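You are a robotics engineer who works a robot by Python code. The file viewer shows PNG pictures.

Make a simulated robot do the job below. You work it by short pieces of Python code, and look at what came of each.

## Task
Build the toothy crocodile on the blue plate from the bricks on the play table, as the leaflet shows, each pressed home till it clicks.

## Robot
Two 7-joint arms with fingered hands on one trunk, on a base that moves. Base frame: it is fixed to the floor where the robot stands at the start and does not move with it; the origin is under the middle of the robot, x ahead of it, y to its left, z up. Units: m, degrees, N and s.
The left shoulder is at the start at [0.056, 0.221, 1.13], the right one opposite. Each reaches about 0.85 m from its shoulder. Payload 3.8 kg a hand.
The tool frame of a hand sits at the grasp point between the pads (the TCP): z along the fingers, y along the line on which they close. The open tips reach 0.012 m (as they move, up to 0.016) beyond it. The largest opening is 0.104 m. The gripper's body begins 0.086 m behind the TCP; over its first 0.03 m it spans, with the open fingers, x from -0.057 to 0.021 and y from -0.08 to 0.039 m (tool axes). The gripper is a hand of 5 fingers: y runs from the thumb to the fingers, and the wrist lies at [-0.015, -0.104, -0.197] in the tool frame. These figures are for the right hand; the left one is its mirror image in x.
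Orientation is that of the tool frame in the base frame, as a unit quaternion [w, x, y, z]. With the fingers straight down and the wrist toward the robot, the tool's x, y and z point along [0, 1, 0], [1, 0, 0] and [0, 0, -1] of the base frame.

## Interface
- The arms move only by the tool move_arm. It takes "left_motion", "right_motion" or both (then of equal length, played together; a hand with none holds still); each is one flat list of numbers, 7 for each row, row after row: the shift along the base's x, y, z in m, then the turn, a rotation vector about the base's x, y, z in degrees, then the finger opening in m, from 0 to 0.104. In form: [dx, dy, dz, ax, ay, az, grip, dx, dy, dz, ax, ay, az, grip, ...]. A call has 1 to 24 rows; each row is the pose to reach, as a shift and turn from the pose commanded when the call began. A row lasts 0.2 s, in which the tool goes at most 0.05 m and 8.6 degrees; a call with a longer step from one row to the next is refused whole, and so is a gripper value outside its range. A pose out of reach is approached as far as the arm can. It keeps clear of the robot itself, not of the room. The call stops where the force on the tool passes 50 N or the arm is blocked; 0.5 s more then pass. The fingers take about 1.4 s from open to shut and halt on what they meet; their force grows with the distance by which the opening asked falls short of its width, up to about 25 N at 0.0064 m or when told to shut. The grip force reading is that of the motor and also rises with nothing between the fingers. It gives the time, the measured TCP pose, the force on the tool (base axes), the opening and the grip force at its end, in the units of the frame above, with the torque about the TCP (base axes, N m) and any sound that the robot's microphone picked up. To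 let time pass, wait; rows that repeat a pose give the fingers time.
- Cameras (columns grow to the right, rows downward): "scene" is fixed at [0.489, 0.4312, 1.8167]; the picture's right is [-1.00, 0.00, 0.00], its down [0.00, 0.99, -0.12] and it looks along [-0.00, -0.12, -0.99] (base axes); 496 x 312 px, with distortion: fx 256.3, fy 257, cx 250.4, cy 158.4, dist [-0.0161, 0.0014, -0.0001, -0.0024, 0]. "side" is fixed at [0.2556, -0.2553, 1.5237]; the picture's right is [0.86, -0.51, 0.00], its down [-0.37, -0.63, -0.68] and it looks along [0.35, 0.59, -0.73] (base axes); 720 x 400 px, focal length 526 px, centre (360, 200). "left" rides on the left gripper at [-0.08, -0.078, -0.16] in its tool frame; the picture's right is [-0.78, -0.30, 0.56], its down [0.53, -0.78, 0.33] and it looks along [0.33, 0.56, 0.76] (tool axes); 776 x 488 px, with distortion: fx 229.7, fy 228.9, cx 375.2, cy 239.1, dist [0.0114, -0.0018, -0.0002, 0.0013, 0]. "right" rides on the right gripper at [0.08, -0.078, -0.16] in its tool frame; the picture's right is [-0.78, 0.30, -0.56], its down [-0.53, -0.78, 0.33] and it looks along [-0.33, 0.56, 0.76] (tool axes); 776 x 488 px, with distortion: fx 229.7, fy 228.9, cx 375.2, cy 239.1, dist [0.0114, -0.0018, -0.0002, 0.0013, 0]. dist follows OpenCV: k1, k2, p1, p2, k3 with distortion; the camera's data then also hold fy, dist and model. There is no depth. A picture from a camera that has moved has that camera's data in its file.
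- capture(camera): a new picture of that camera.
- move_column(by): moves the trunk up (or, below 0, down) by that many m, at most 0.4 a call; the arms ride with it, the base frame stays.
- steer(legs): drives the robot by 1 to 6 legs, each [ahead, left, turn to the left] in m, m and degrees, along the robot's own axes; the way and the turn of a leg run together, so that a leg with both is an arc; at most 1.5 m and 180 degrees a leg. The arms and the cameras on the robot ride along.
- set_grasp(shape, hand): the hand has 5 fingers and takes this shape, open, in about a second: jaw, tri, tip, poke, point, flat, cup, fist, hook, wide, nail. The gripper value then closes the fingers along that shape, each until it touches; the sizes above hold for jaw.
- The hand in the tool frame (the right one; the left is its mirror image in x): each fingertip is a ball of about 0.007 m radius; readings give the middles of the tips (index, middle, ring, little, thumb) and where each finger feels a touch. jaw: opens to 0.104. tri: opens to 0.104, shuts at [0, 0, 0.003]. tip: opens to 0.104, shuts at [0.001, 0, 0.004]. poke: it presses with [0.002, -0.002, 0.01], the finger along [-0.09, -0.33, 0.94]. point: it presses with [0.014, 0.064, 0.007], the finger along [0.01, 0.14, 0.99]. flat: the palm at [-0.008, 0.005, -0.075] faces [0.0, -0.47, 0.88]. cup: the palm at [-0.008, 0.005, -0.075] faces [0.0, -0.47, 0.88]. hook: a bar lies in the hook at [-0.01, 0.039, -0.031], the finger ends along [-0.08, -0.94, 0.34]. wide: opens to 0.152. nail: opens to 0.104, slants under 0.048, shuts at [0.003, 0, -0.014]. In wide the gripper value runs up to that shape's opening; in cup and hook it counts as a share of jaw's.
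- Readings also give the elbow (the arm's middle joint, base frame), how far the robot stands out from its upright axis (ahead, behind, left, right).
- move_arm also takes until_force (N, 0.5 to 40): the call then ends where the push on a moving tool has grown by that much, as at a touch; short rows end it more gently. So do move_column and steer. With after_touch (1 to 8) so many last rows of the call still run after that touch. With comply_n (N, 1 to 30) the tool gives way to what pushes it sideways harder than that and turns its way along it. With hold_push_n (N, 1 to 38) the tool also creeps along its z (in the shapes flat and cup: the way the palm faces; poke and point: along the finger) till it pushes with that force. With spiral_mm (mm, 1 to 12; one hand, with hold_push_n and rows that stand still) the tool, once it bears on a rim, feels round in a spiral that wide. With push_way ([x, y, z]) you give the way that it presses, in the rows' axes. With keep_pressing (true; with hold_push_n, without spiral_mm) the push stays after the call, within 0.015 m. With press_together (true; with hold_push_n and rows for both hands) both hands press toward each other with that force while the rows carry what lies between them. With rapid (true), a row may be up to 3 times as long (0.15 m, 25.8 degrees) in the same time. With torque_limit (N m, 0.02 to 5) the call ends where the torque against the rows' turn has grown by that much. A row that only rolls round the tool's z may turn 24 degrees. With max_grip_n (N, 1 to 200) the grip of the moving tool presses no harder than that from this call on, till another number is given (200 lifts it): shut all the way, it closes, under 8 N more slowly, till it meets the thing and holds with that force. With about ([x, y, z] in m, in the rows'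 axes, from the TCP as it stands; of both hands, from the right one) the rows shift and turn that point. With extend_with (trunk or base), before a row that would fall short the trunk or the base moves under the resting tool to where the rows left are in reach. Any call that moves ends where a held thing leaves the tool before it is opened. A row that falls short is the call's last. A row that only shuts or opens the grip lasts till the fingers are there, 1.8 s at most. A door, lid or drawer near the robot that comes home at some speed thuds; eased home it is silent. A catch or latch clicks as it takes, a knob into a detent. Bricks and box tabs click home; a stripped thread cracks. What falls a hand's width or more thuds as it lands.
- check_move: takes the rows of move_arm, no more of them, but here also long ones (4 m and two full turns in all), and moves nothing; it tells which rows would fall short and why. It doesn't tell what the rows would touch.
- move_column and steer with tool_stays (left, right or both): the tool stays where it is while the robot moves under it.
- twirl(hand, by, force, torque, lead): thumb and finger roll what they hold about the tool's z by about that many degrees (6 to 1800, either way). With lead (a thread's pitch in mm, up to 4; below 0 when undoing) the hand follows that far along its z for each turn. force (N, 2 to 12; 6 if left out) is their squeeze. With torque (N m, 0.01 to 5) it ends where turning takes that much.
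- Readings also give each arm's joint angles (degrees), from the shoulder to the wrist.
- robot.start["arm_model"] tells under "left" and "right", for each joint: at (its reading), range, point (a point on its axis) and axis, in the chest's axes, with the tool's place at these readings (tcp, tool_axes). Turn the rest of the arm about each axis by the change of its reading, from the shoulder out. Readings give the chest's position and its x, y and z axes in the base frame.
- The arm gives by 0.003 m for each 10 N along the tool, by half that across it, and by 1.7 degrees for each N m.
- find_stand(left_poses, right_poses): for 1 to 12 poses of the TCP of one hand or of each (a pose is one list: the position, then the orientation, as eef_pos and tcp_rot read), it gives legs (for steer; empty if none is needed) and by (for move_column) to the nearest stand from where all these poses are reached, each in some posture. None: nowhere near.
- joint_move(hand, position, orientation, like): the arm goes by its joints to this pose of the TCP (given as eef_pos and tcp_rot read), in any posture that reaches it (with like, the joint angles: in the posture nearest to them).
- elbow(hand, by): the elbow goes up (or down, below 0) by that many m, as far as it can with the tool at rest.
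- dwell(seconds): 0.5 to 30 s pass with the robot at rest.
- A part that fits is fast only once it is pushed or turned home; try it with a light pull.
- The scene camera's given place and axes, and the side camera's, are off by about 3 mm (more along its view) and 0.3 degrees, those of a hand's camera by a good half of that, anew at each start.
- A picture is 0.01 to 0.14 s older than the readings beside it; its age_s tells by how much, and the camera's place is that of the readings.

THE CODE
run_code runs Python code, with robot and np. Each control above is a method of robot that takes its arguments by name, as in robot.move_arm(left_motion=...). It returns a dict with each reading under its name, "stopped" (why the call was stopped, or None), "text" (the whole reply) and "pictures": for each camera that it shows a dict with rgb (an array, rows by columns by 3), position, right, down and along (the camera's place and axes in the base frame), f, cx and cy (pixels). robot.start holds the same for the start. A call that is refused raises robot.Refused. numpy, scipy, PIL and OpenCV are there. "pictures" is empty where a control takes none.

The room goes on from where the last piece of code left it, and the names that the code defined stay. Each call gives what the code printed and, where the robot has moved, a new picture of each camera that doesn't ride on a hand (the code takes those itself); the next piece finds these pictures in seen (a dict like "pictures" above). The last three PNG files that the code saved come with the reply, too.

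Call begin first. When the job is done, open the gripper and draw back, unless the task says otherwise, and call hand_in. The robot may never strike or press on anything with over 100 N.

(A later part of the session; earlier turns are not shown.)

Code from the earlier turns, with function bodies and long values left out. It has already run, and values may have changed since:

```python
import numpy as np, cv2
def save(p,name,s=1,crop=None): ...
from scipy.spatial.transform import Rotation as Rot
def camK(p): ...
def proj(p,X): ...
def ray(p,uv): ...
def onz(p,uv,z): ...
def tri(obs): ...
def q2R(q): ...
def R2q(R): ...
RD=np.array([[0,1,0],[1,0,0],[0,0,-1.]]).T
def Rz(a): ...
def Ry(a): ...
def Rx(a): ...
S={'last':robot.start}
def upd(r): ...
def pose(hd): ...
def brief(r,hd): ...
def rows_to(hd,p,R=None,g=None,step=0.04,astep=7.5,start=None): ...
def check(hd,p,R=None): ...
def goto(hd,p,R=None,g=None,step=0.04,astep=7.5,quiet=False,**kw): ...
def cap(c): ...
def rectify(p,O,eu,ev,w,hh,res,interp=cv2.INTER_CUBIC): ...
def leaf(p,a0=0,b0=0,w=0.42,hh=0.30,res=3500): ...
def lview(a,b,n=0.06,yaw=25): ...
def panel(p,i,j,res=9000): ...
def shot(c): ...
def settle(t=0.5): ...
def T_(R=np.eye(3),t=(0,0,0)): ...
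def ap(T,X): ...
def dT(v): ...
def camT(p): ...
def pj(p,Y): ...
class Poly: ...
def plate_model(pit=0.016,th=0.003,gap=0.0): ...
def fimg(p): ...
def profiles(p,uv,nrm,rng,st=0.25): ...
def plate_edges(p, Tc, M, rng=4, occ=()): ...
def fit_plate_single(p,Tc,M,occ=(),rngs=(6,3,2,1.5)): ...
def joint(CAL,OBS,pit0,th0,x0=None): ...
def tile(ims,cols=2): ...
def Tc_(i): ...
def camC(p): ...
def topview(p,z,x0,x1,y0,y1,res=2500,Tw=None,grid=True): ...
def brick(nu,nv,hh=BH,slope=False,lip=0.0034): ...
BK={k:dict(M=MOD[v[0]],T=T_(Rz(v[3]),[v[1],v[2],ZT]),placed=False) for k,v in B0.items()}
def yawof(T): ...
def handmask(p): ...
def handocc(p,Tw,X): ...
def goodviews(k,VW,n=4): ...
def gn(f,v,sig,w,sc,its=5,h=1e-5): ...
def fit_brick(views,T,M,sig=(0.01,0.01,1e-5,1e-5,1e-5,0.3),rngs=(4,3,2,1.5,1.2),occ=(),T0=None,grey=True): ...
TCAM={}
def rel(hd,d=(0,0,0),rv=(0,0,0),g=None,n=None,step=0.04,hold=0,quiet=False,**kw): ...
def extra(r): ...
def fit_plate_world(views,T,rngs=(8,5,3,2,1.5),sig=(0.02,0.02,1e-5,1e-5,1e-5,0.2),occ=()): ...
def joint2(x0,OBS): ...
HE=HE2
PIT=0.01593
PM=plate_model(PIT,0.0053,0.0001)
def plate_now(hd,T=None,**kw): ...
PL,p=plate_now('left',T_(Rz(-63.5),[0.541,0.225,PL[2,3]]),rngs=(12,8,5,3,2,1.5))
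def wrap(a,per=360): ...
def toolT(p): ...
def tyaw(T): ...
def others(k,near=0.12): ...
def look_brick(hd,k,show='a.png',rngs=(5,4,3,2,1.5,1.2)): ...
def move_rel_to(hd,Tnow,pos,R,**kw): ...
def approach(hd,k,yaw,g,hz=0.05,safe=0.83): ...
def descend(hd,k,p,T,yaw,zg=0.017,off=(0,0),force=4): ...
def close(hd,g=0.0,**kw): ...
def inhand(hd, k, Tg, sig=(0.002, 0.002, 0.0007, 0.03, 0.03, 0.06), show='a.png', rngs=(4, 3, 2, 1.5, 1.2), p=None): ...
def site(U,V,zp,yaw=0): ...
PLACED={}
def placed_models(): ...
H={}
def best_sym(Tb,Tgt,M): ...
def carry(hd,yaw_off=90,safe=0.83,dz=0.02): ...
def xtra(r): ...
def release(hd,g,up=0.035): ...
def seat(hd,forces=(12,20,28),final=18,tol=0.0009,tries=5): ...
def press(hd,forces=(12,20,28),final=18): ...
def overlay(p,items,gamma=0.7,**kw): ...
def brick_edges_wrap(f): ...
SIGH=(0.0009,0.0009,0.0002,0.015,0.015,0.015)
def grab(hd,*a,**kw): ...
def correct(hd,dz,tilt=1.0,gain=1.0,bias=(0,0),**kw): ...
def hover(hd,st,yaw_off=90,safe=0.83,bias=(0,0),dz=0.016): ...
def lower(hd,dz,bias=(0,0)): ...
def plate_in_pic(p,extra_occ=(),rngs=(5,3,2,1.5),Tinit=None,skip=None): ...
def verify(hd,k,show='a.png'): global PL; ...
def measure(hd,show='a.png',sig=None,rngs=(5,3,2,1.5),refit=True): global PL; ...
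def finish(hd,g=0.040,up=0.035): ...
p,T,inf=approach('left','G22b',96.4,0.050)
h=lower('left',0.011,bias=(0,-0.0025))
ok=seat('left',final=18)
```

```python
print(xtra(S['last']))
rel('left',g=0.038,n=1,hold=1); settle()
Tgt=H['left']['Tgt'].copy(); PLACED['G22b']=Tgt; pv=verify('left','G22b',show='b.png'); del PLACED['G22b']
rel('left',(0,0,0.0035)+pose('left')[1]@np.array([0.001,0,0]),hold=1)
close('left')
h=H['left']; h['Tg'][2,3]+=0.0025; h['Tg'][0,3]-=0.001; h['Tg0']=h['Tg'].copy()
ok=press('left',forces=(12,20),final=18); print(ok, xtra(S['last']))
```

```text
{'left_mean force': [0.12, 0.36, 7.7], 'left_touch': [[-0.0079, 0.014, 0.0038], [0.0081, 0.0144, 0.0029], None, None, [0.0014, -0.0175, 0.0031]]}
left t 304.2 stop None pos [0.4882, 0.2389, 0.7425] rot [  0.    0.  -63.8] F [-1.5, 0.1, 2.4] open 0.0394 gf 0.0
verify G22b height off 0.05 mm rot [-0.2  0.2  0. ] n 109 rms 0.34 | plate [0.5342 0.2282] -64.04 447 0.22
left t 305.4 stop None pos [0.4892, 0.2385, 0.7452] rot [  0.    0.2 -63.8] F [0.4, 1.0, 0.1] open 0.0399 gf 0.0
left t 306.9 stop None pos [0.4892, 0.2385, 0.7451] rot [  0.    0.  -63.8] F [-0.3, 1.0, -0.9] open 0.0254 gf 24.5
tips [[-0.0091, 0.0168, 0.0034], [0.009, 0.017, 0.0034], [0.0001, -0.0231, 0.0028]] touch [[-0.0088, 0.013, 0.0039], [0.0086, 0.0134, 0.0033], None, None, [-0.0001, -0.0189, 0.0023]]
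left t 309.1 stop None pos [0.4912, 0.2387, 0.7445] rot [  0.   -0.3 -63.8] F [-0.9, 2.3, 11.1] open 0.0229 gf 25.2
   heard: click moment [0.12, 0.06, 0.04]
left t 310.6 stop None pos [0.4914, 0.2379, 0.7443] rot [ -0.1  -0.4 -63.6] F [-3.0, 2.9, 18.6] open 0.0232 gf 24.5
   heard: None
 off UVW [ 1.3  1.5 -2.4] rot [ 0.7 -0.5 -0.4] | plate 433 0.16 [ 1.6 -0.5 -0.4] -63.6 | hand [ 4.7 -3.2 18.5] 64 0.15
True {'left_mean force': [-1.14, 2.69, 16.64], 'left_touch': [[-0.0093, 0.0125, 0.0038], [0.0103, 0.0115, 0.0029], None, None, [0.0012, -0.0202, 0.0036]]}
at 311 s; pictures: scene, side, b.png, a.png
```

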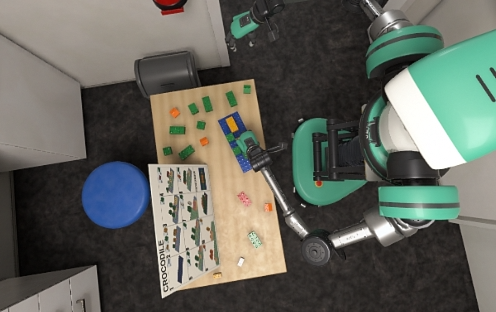

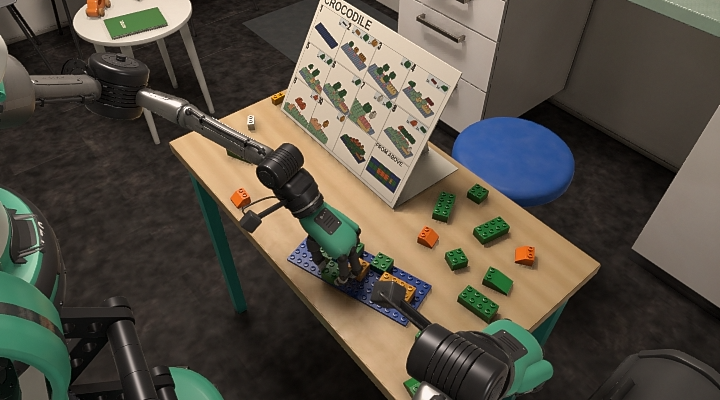

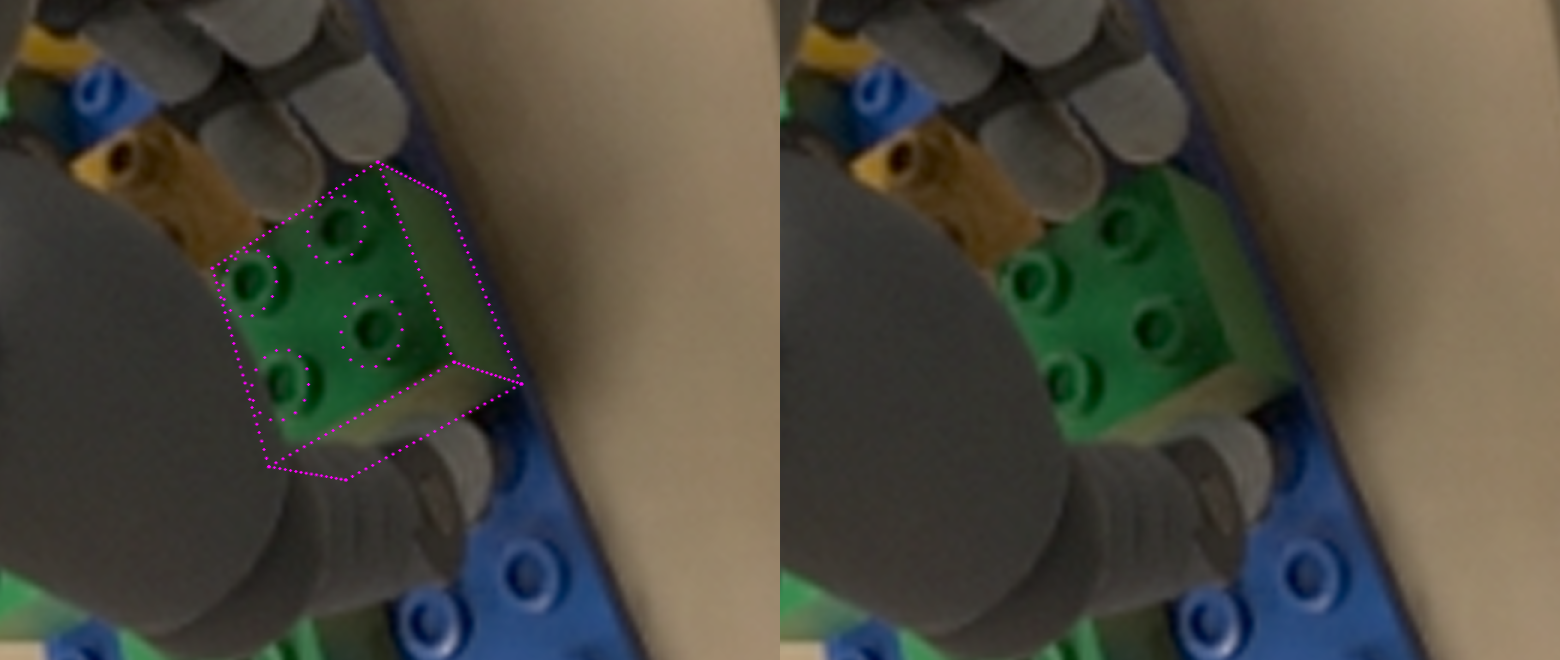

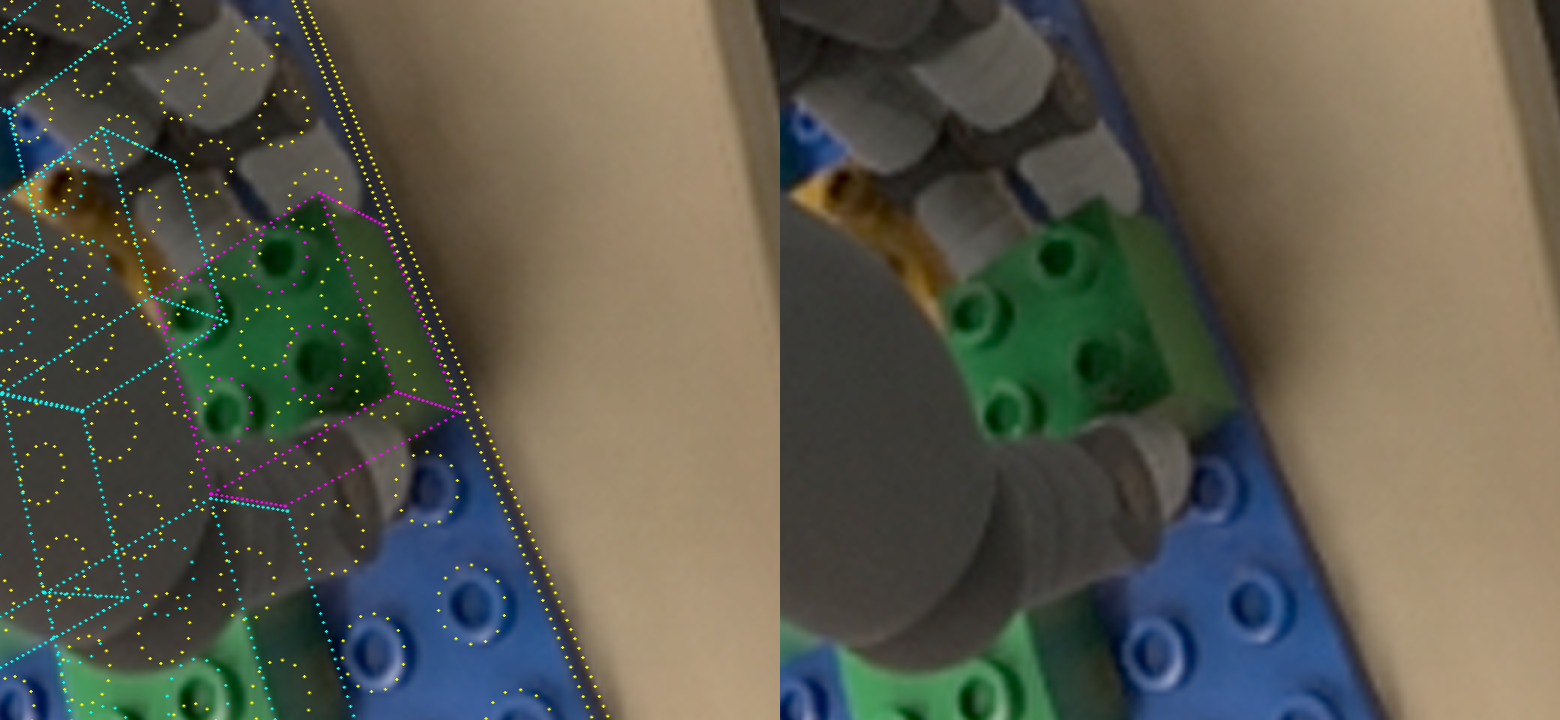

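```python
finish('left')
goto('left',[0.48,0.36,0.85],Rz(-20)@RD)
for hd in('left','right'):
  for k,yaws in(('G22f',(-10,-100,80)),('GS3',(31,-59)),('G22e',(15,-75)),('G24b',(38,-52)),('G24c',(-1,-91,89)),('O2',(44,-136)),('O3',(28.6,)),('G24d',(17,-73)),('G24e',(22,-68)),('GS2',(-3,))):
    for yaw in yaws:
        print(hd,k,yaw,check(hd,BK[k]['T'][:3,3]+[0,0,0.018],Rz(yaw)@RD).split('\n')[0][:230])
```

```text
hort by 0.094 m and 23.0 degrees; no clear posture reaches the last pose from here; it does with the base 0.1 m ahead and 0.0 to the left and the trunk moved by -0.1
left G22f 80 left hand would fall short: row 1 (row 1: joint 2 at its end (1 is at the shoulder); short by 0.101 m and 31.0 degrees; no clear posture reaches the last pose from here; it does with the base 0.2 m ahead and 0.0 to the left and th
left GS3 31 left hand would fall short: row 1 (row 1: joint 2 at its end (1 is at the shoulder); short by 0.121 m and 15.0 degrees; no clear posture reaches the last pose from here; it does with the base 0.141 m ahead and -0.141 to the left; 
left GS3 -59 left hand would fall short: row 1 (row 1: the arm is stretched; short by 0.114 m and 11.0 degrees; no clear posture reaches the last pose from here; it does with the base 0.1 m ahead and 0.0 to the left and the trunk moved by -0.1
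left G22e 15 left hand would fall short: row 1 (row 1: the arm is stretched; short by 0.12 m and 11.0 degrees; no clear posture reaches the last pose from here; it does with the base 0.1 m ahead and 0.0 to the left and the trunk moved by -0.15
left G22e -75 left hand would fall short: row 1 (row 1: the arm is stretched; short by 0.155 m and 22.0 degrees; no clear posture reaches the last pose from here; it does with the base 0.2 m ahead and 0.0 to the left and the trunk moved by -0.1
left G24b 38 left hand would fall short: row 1 (row 1: the arm is stretched; short by 0.062 m and 11.0 degrees; the last pose is in reach with the trunk moved by -0.15 m; with extend_with the robot looks for a place from which the rows are in 
left G24b -52 left hand would fall short: row 1 (row 1: the arm is stretched; short by 0.065 m and 7.0 degrees; the last pose is in reach with the trunk moved by -0.15 m; with extend_with the robot looks for a place from which the rows are in r
left G24c -1 left hand would fall short: row 1 (row 1: the arm is stretched; short by 0.111 m and 6.0 degrees; no clear posture reaches the last pose from here; it does with the base 0.1 m ahead and 0.0 to the left and the trunk moved by -0.15
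left G24c -91 left hand would fall short: row 1 (row 1: the arm is stretched; short by 0.153 m and 28.0 degrees; no clear posture reaches the last pose from here; it does with the base 0.2 m ahead and 0.0 to the left and the trunk moved by -0.1
left G24c 89 left hand would fall short: row 1 (row 1: the arm is stretched; short by 0.165 m and 45.0 degrees; no clear posture reaches the last pose from here; it does with the base 0.3 m ahead and 0.0 to the left and the trunk moved by -0.1
left O2 44 left hand would fall short: row 1 (row 1: the arm is stretched; short by 0.179 m and 25.0 degrees; no clear posture reaches the last pose from here; it does with the base 0.141 m ahead and -0.141 to the left and the trunk moved by
left O2 -136 left hand would fall short: row 1 (row 1: the arm is stretched; short by 0.224 m and 58.0 degrees; no clear posture reaches the last pose from here; it does with the base 0.45 m ahead and 0.0 to the left; with extend_with the robo
left O3 28.6 left hand would fall short: row 1 (row 1: the arm is stretched; short by 0.016 m and 3.0 degrees; the last pose is in reach with the trunk moved by -0.15 m; with extend_with the robot looks for a place from which the rows are in r
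left G24d 17 left hand would fall short: row 1 (row 1: joint 2 at its end (1 is at the shoulder); short by 0.08 m and 8.0 degrees; no clear posture reaches the last pose from here; it does with the base 0.1 m ahead and 0.0 to the left and the 
left G24d -73 left hand would fall short: row 1 (row 1: the arm is stretched; short by 0.083 m and 12.0 degrees; the last pose is in reach with the trunk moved by -0.2 m; with extend_with the robot looks for a place from which the rows are in r
left G24e 22 left hand would fall short: row 1 (row 1: joint 2 at its end (1 is at the shoulder); short by 0.047 m and 5.0 degrees; no clear posture reaches the last pose from here; it does with the base 0.071 m ahead and -0.071 to the left; w
left G24e -68 left hand would fall short: row 1 (row 1: joint 2 at its end (1 is at the shoulder); short by 0.011 m and 1.0 degrees; the last pose is in reach with the trunk moved by -0.1 m; with extend_with the robot looks for a place from whi
left GS2 -3 left hand would fall short: row 1 (row 1: joint 2 at its end (1 is at the shoulder); short by 0.025 m and 1.0 degrees; the last pose is in reach with the trunk moved by -0.1 m; with extend_with the robot looks for a place from whi
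right G22f -10 every row is in reach
right G22f -100 right hand would fall short: row 1 (row 1: the arm is stretched; short by 0.071 m and 21.0 degrees; the last pose is in reach with the trunk moved by -0.2 m; with extend_with the robot looks for a place from which the rows are in 
right G22f 80 right hand would fall short: row 1 (row 1: the arm is stretched; short by 0.055 m and 11.0 degrees; the last pose is in reach with the trunk moved by -0.2 m; with extend_with the robot looks for a place from which the rows are in 
right GS3 31 right hand would fall short: row 1 (row 1: the arm is stretched; short by 0.013 m and 1.0 degrees; the last pose is in reach with the trunk moved by -0.1 m; with extend_with the robot looks for a place from which the rows are in r
right GS3 -59 right hand would fall short: row 1 (row 1: the arm is stretched; short by 0.035 m and 7.0 degrees; the last pose is in reach with the trunk moved by -0.15 m; with extend_with the robot looks for a place from which the rows are in 
right G22e 15 right hand would fall short: row 1 (row 1: the arm is stretched; short by 0.15 m and 1.0 degrees; no clear posture reaches the last pose from here; it does with the base 0.1 m ahead and 0.0 to the left and the trunk moved by -0.15
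right G22e -75 right hand would fall short: row 1 (row 1: the arm is stretched; short by 0.19 m and 30.0 degrees; no clear posture reaches the last pose from here; it does with the base 0.141 m ahead and 0.141 to the left and the trunk moved by 
right G24b 38 right hand would fall short: row 1 (row 1: the arm is stretched; short by 0.08 m and 5.0 degrees; the last pose is in reach with the trunk moved by -0.2 m; with extend_with the robot looks for a place from which the rows are in re
right G24b -52 right hand would fall short: row 1 (row 1: the arm is stretched; short by 0.105 m and 13.0 degrees; no clear posture reaches the last pose from here; it does with the base 0.1 m ahead and 0.0 to the left and the trunk moved by -0.
right G24c -1 right hand would fall short: row 1 (row 1: the arm is stretched; short by 0.077 m and 2.0 degrees; the last pose is in reach with the trunk moved by -0.2 m; with extend_with the robot looks for a place from which the rows are in r
right G24c -91 right hand would fall short: row 1 (row 1: the arm is stretched; short by 0.142 m and 32.0 degrees; no clear posture reaches the last pose from here; it does with the base 0.2 m ahead and 0.0 to the left and the trunk moved by -0.
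right G24c 89 right hand would fall short: row 1 (row 1: the arm is stretched; short by 0.161 m and 29.0 degrees; no clear posture reaches the last pose from here; it does with the base 0.2 m ahead and 0.0 to the left and the trunk moved by -0.
right O2 44 right hand would fall short: row 1 (row 1: the arm is stretched; short by 0.114 m and 10.0 degrees; the last pose is in reach with the trunk moved by -0.2 m; with extend_with the robot looks for a place from which the rows are in 
right O2 -136 right hand would fall short: row 1 (row 1: the arm is stretched; short by 0.164 m and 60.0 degrees; no clear posture reaches the last pose from here; it does with the base 0.3 m ahead and 0.0 to the left and the trunk moved by -0.
right O3 28.6 every row is in reach
right G24d 17 every row is in reach
right G24d -73 every row is in reach
right G24e 22 every row is in reach
right G24e -68 every row is in reach
right GS2 -3 every row is in reach
at 318 s; pictures: scene, side, c.png
```

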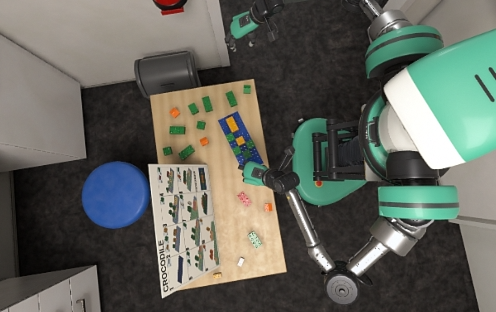

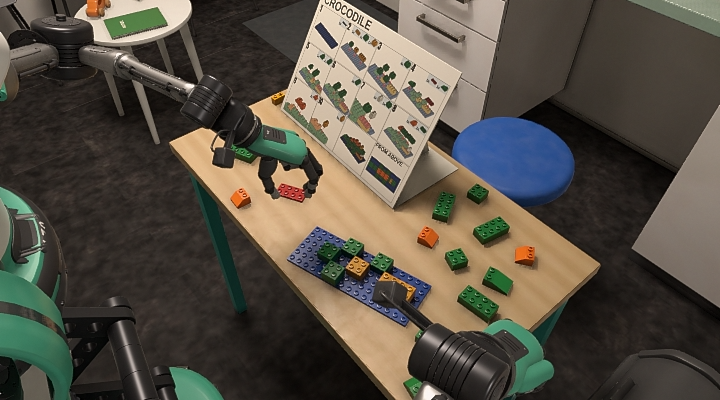

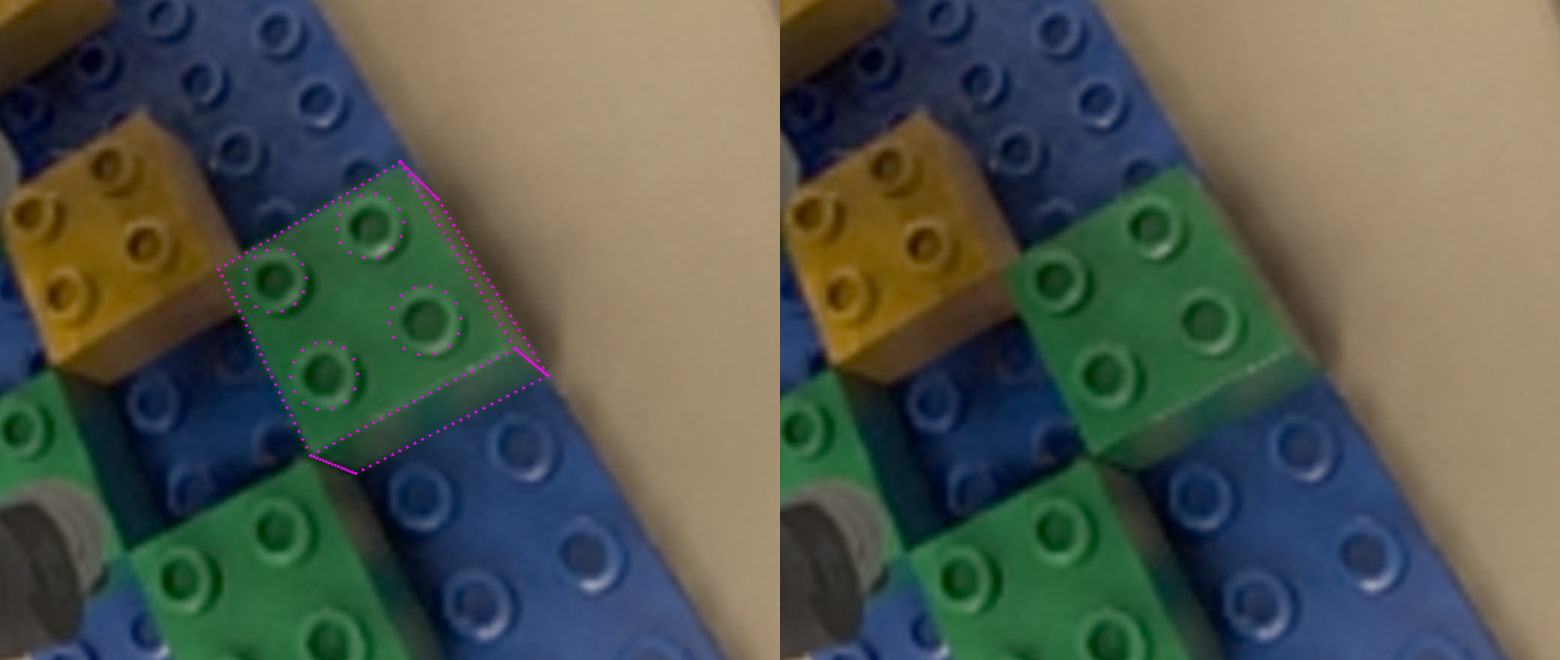

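```python
print(PLACED.keys(),PL[:2,3],yawof(PL))
goto('left',[0.46,0.56,0.90],Rz(0)@RD)
goto('right',[0.60,0.10,0.85],Rz(0)@RD)
for yo in(0,180):
    print(check('right',ap(PL,[2*PIT,-2*PIT,0.018]),Rz(yawof(PL)+yo)@RD).split('\n')[0][:300])
p,T,inf=approach('right','G22f',-10,0.050)
save(p,'b.png',2)
```

```text
dict_keys(['Y22', 'Y24', 'G22d', 'G22a', 'G22c', 'G22b']) [0.53447715 0.22767601] -63.72265875726112
left t 319.6 stop None pos [0.4589, 0.5611, 0.8997] rot [ 0.2  0.4 -0.5] F [-0.1, 0.1, 0.2] open 0.0405 gf 0.1
right t 321.4 stop None pos [0.5997, 0.0961, 0.853] rot [-0.1  0.2 -0.1] F [-0.1, -0.5, 0.9] open 0.05 gf 0.0
every row is in reach
every row is in reach
right t 323.7 stop None pos [0.7087, 0.1582, 0.7687] rot [-0.1 -0.2 -9.8] F [0.5, -0.3, 0.0] open 0.05 gf 0.0
G22f seen [0.7064 0.16  ] -10.8 shift mm [0.  1.5] n 162 rms 0.25 score 77
at 324 s; pictures: scene, side, a.png, b.png
```

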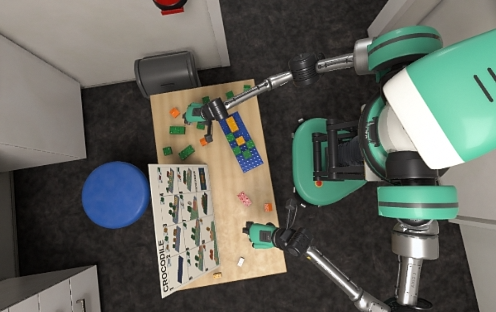

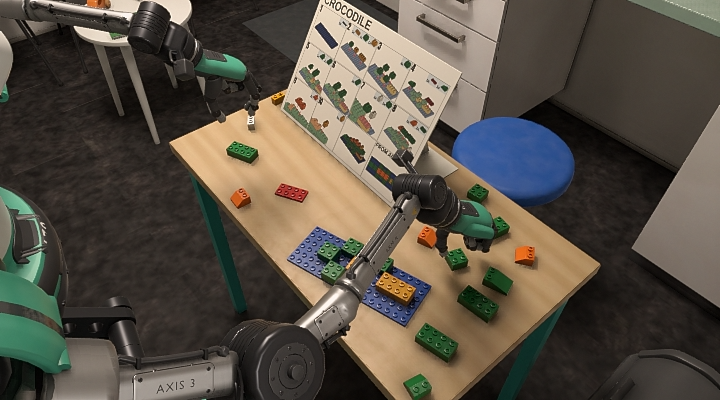

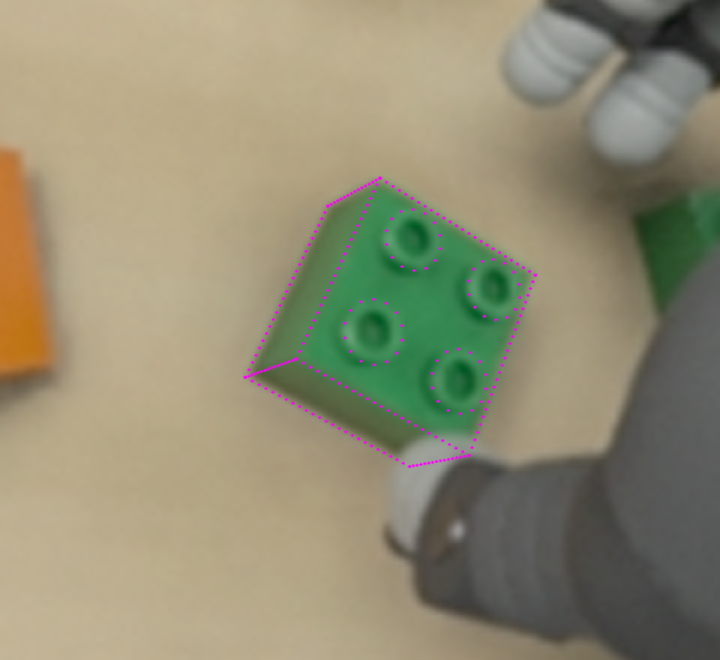

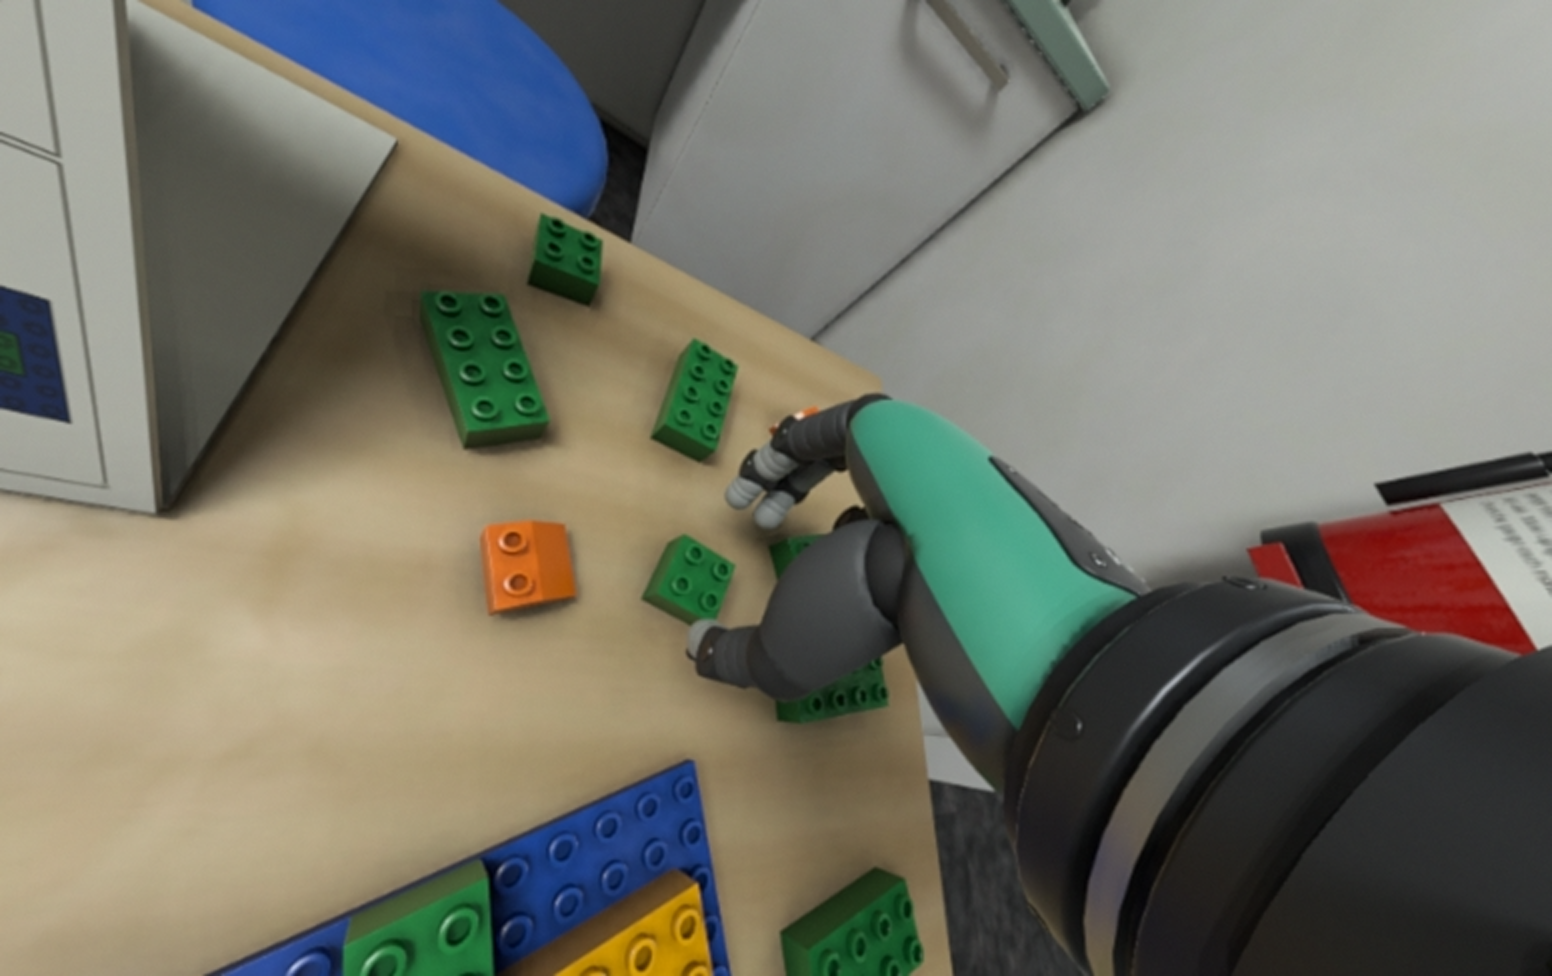

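```python
def handmask(p):
    im=cv2.GaussianBlur(p['rgb'],(0,0),0.7).astype(float); mx=im.max(2);mn=im.min(2)
    if p.get('cam')=='right': return ((mx-mn)<0.15*mx+3)&(mx<205)
    return ((mx-mn)<0.22*mx+3)&(mx<150)
h=grab('right','G22f',p,T,-10,zg=0.0185,off=(0.0033,0))
if h:
    goto('right',[0.58,0.14,0.85],Rz(40)@RD)
    h=hover('right',site(2,-2,0),yaw_off=180,bias=(0,-0.003),dz=0.028)
```

```text
right t 326.4 stop None pos [0.7069, 0.1643, 0.7417] rot [  0.2   0.2 -10.7] F [0.0, -0.5, -0.5] open 0.05 gf 0.0
right t 327.6 stop None pos [0.707, 0.1647, 0.7394] rot [  0.2   0.2 -10.9] F [-0.4, -0.4, -0.6] open 0.05 gf 0.0
G22f seen [0.7056 0.1591] -11.1 shift mm [-0.8 -0.9] n 144 rms 0.27 score 51
right t 330.2 stop None pos [0.7071, 0.1647, 0.7394] rot [  0.2   0.2 -10.9] F [-0.1, -0.3, -0.2] open 0.0218 gf 25.9
tips [[0.0098, 0.0181, 0.0037], [-0.0082, 0.0186, 0.0036], [0.0003, -0.0229, 0.0031]] touch [[0.0084, 0.014, 0.0043], [-0.0081, 0.0138, 0.0038], None, None, [0.0, -0.018, 0.0029]]
start in hand [-6.1 -0.9 18.7]
right t 331.5 stop None pos [0.7088, 0.1651, 0.7803] rot [  0.2   0.2 -10.9] F [0.4, 0.5, -0.2] open 0.0218 gf 25.2
in hand [-6.2 -2.2 18.7] tilt [0.1 0.3] yaw 2.4 n 71 rms 0.14 sd [0.39 0.27 0.2 ] [0.8 1.5 0.8]
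right t 333.9 stop None pos [0.5781, 0.1402, 0.8478] rot [-0.3 -0.2 39.8] F [0.0, -0.9, 0.0] open 0.0213 gf 25.3
right t 337.3 stop None pos [0.514, 0.1834, 0.7833] rot [ -0.2   0.4 113.8] F [-0.3, -0.2, -0.2] open 0.0213 gf 24.5
 off UVW [-0.6 -0.4 36.6] rot [ 0.5 -0.5 -0.4] | plate 480 0.20 [ 1.2 -0.1  1. ] -63.7 | hand [-6.  -1.9 18.7] 61 0.17
 off UVW [ 0.6 -3.5 27.1] rot [-0.3 -0.3 -0.5] | plate 440 0.21 [-1.2 -0.6  1.3] -63.7 | hand [-5.8 -2.3 18.7] 60 0.30
at 339 s; pictures: scene, side, b.png, a.png
```

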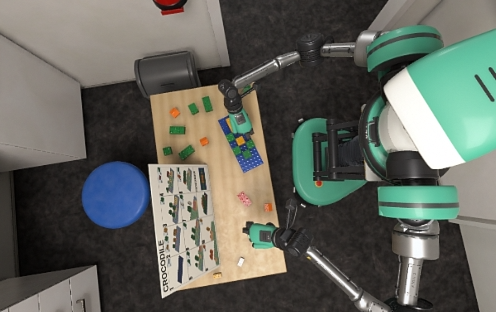

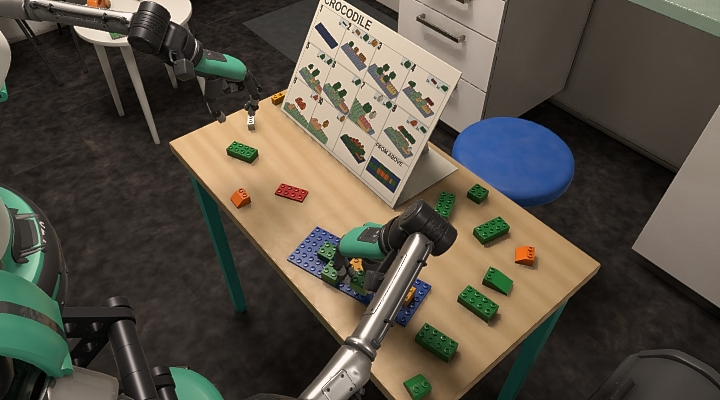

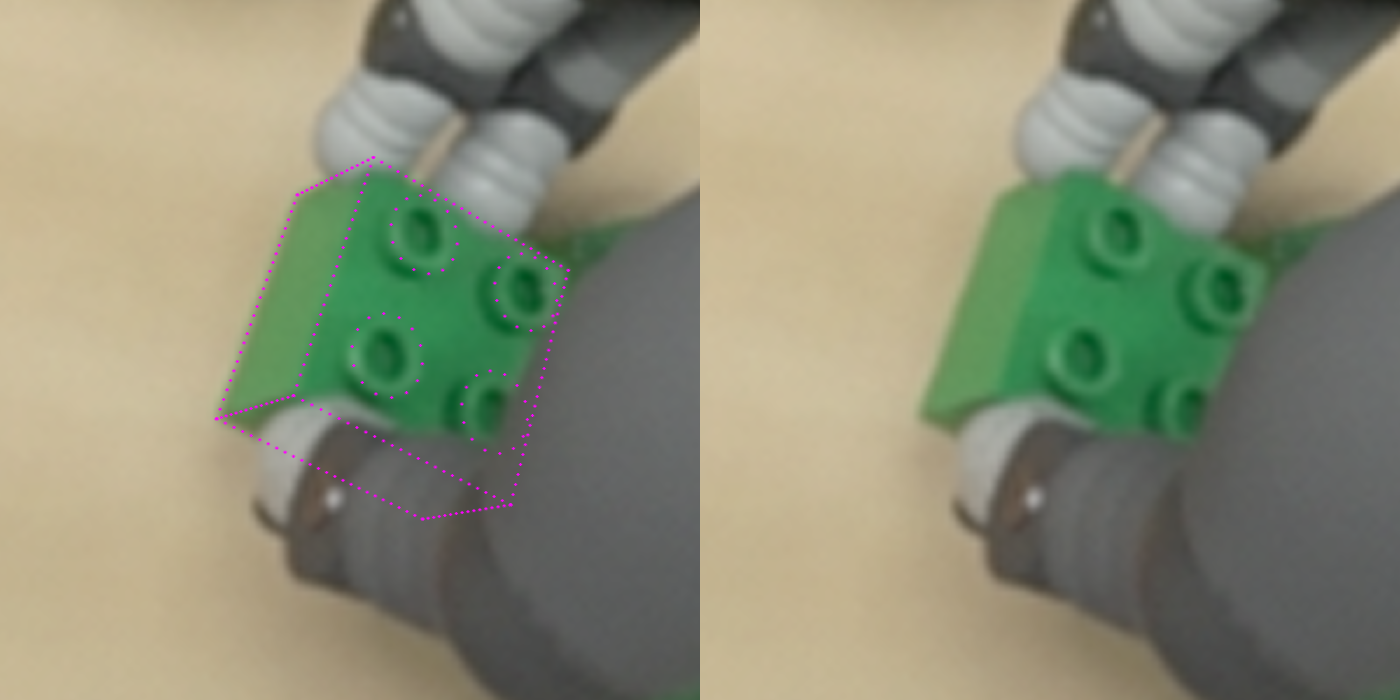

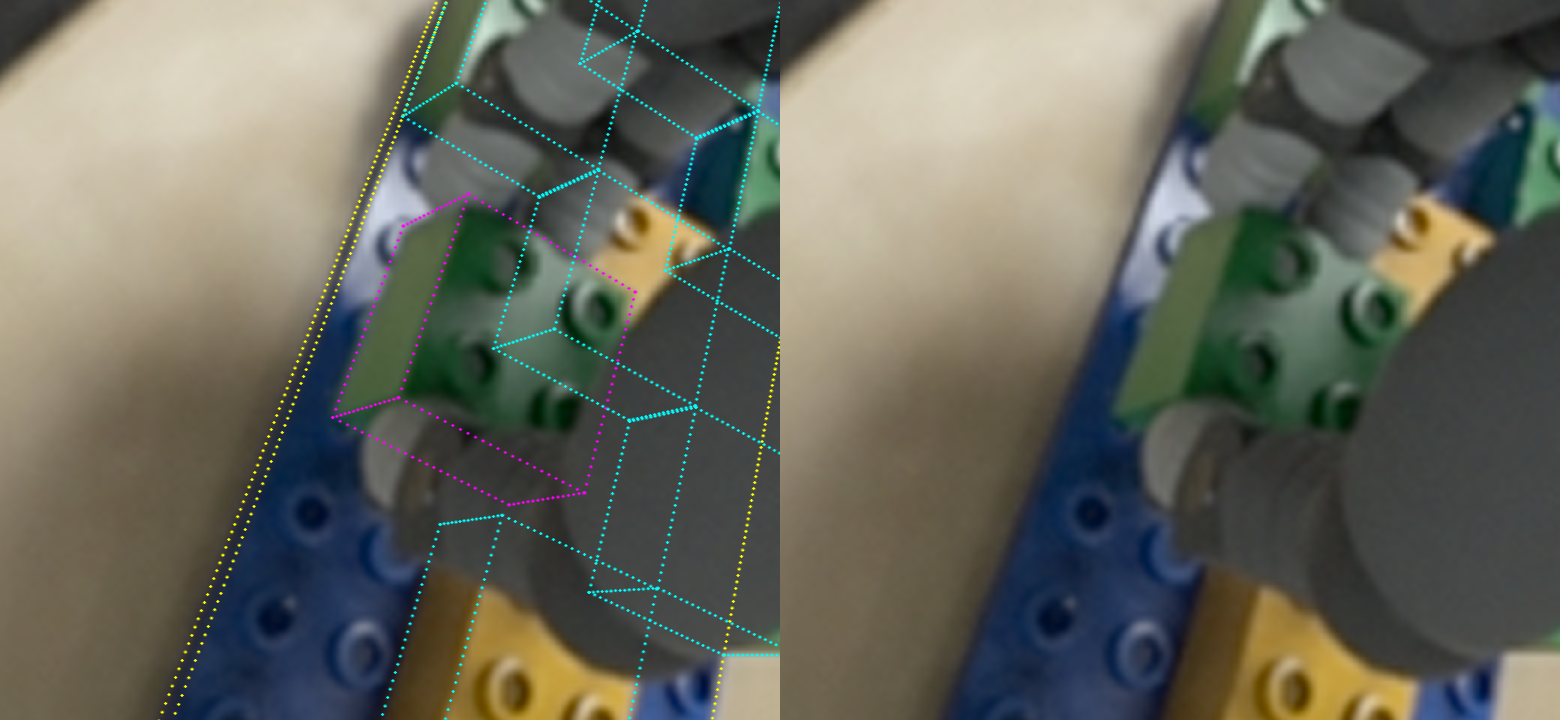

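```python
h=lower('right',0.011,bias=(0,-0.0025))
ok=seat('right',forces=(5,),final=5); print(ok)
```

```text
off UVW [-1.3 -0.9 11. ] rot [-0.3 -0.   0.6] | plate 445 0.23 [ 1.  -0.5  1.3] -63.7 | hand [-5.7 -2.2 18.7] 57 0.35
 off UVW [-0.  -0.8  6.9] rot [-0.1 -0.   0.1] | plate 406 0.22 [-0.3  1.5  1.4] -63.6 | hand [-5.8 -2.3 18.7] 49 0.18
right t 345.0 stop stopped in row 9 (right hand): the force on the tool changed by as much as was asked; the commanded pose now lies on the row's line, as far along as the tool got pos [0.5134, 0.183, 0.7491] rot [  0.4   0.4 114. ] F [0.5, 0.6, 1.5] open 0.0213 gf 25.1
 off UVW [ 0.  -0.4  1.9] rot [0.1 0.  0. ] | plate 395 0.23 [ 1.1 -0.2  1.3] -63.8 | hand [-5.8 -2.3 18.7] 53 0.20
right t 347.2 stop None pos [0.5129, 0.1826, 0.7486] rot [  0.4   0.4 114. ] F [-0.8, -0.2, 3.9] open 0.0213 gf 24.7
   heard: None moment [0.02, 0.0, 0.05]
 off UVW [-0.1 -0.3  1.6] rot [ 0.2  0.1 -0.4] | plate 391 0.26 [-0.1  0.   1.4] -63.8 | hand [-5.8 -2.1 18.7] 51 0.19
False
at 348 s; pictures: scene, side, a.png
```

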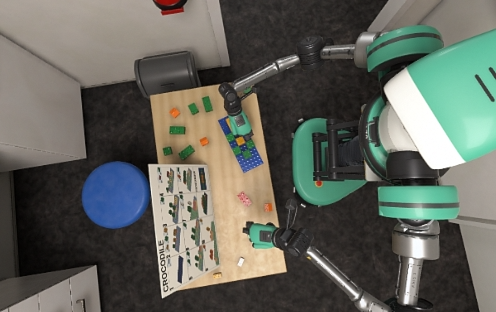

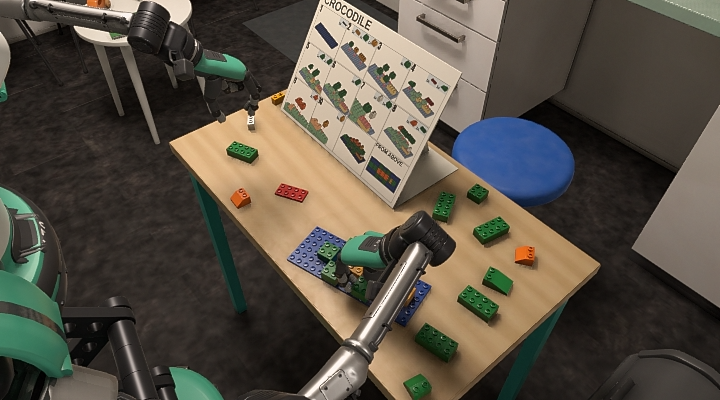

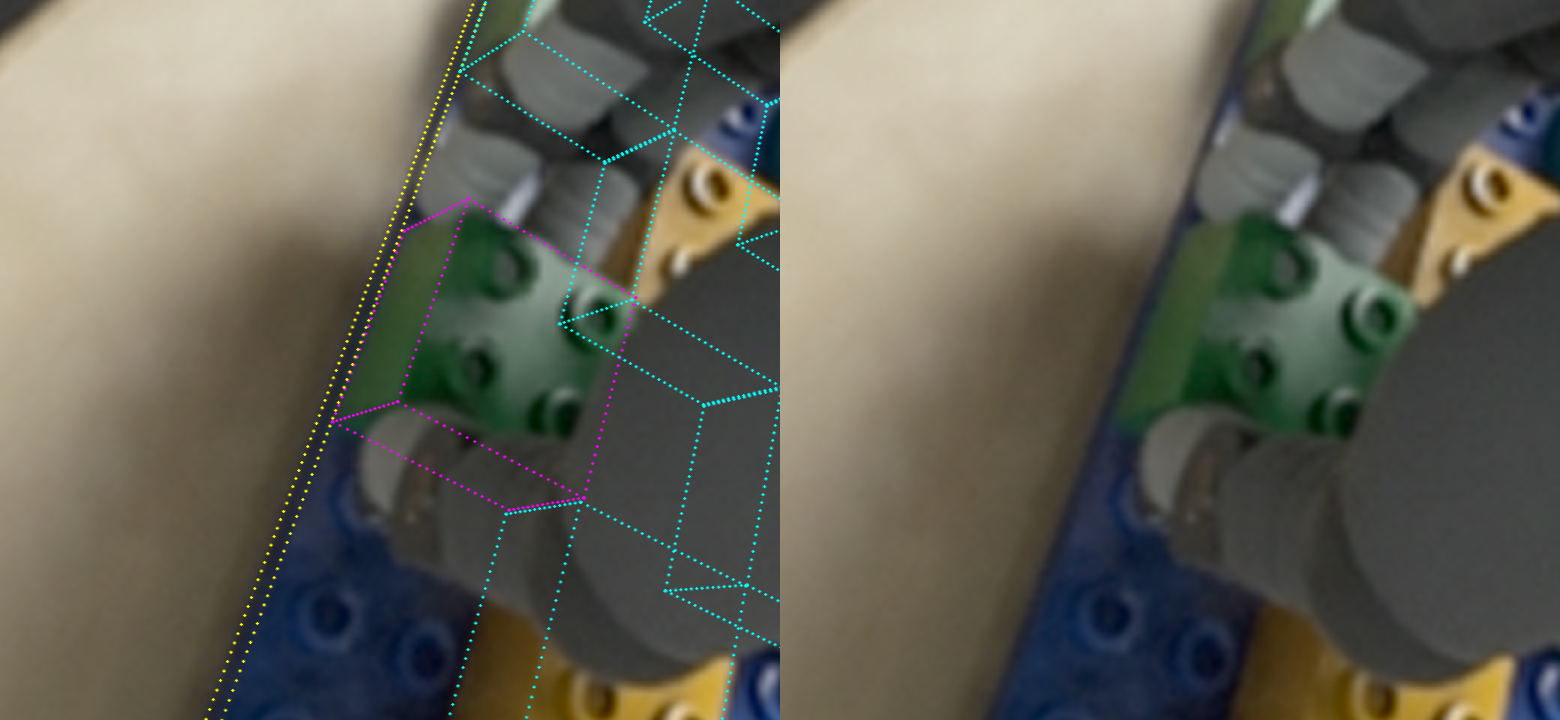

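```python
def regrip(hd,dtool,g=0.038):
    rel(hd,g=g,n=1,hold=1,quiet=True)
    rel(hd,pose(hd)[1]@np.array(dtool),hold=1,quiet=True); close(hd)
    h=H[hd]; h['Tg'][:3,3]-=np.array(dtool); h['Tg0']=h['Tg'].copy()
    return measure(hd,sig=(0.002,0.002,0.0005,0.015,0.015,0.02),show='b.png')
regrip('right',(-0.003,-0.001,0.0005))
ok=press('right',forces=(12,20),final=18); print(ok)
if ok: finish('right')
```

```text
right t 351.9 stop None pos [0.5144, 0.1833, 0.749] rot [  0.4   0.4 114. ] F [0.5, -0.4, -0.6] open 0.0214 gf 24.6
tips [[0.0088, 0.0198, 0.0034], [-0.0099, 0.0201, 0.0041], [-0.0003, -0.0212, 0.003]] touch [[0.0088, 0.0149, 0.0043], [-0.0093, 0.0151, 0.0041], None, None, [0.0007, -0.0164, 0.0034]]
 off UVW [-0.2 -0.3  1.7] rot [ 0.2  0.1 -0.8] | plate 399 0.19 [-1.1 -1.6  3.1] -63.7 | hand [-3.9 -0.9 18.1] 59 0.15
right t 353.8 stop None pos [0.5163, 0.1833, 0.7471] rot [  0.4   0.  114.1] F [-1.8, -2.8, 12.0] open 0.0214 gf 24.9
   heard: None moment [0.0, 0.03, -0.03]
 off UVW [-0.3  0.2  0.6] rot [ 0.4  0.4 -1.1] | plate 386 0.21 [0.7 0.1 1. ] -63.8 | hand [-3.9 -0.9 18.1] 58 0.18
right t 355.6 stop None pos [0.5163, 0.1836, 0.746] rot [ 3.000e-01 -1.000e-01  1.141e+02] F [-1.9, -2.5, 19.2] open 0.0224 gf 25.1
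   heard: None moment [-0.04, 0.01, 0.03]
 off UVW [-0.8  0.8 -0.2] rot [ 0.6  0.5 -1.2] | plate 427 0.24 [0.3 0.3 1.2] -63.7 | hand [-4.2 -0.7 18.1] 63 0.16
False
at 357 s; pictures: scene, side, b.png, a.png
```

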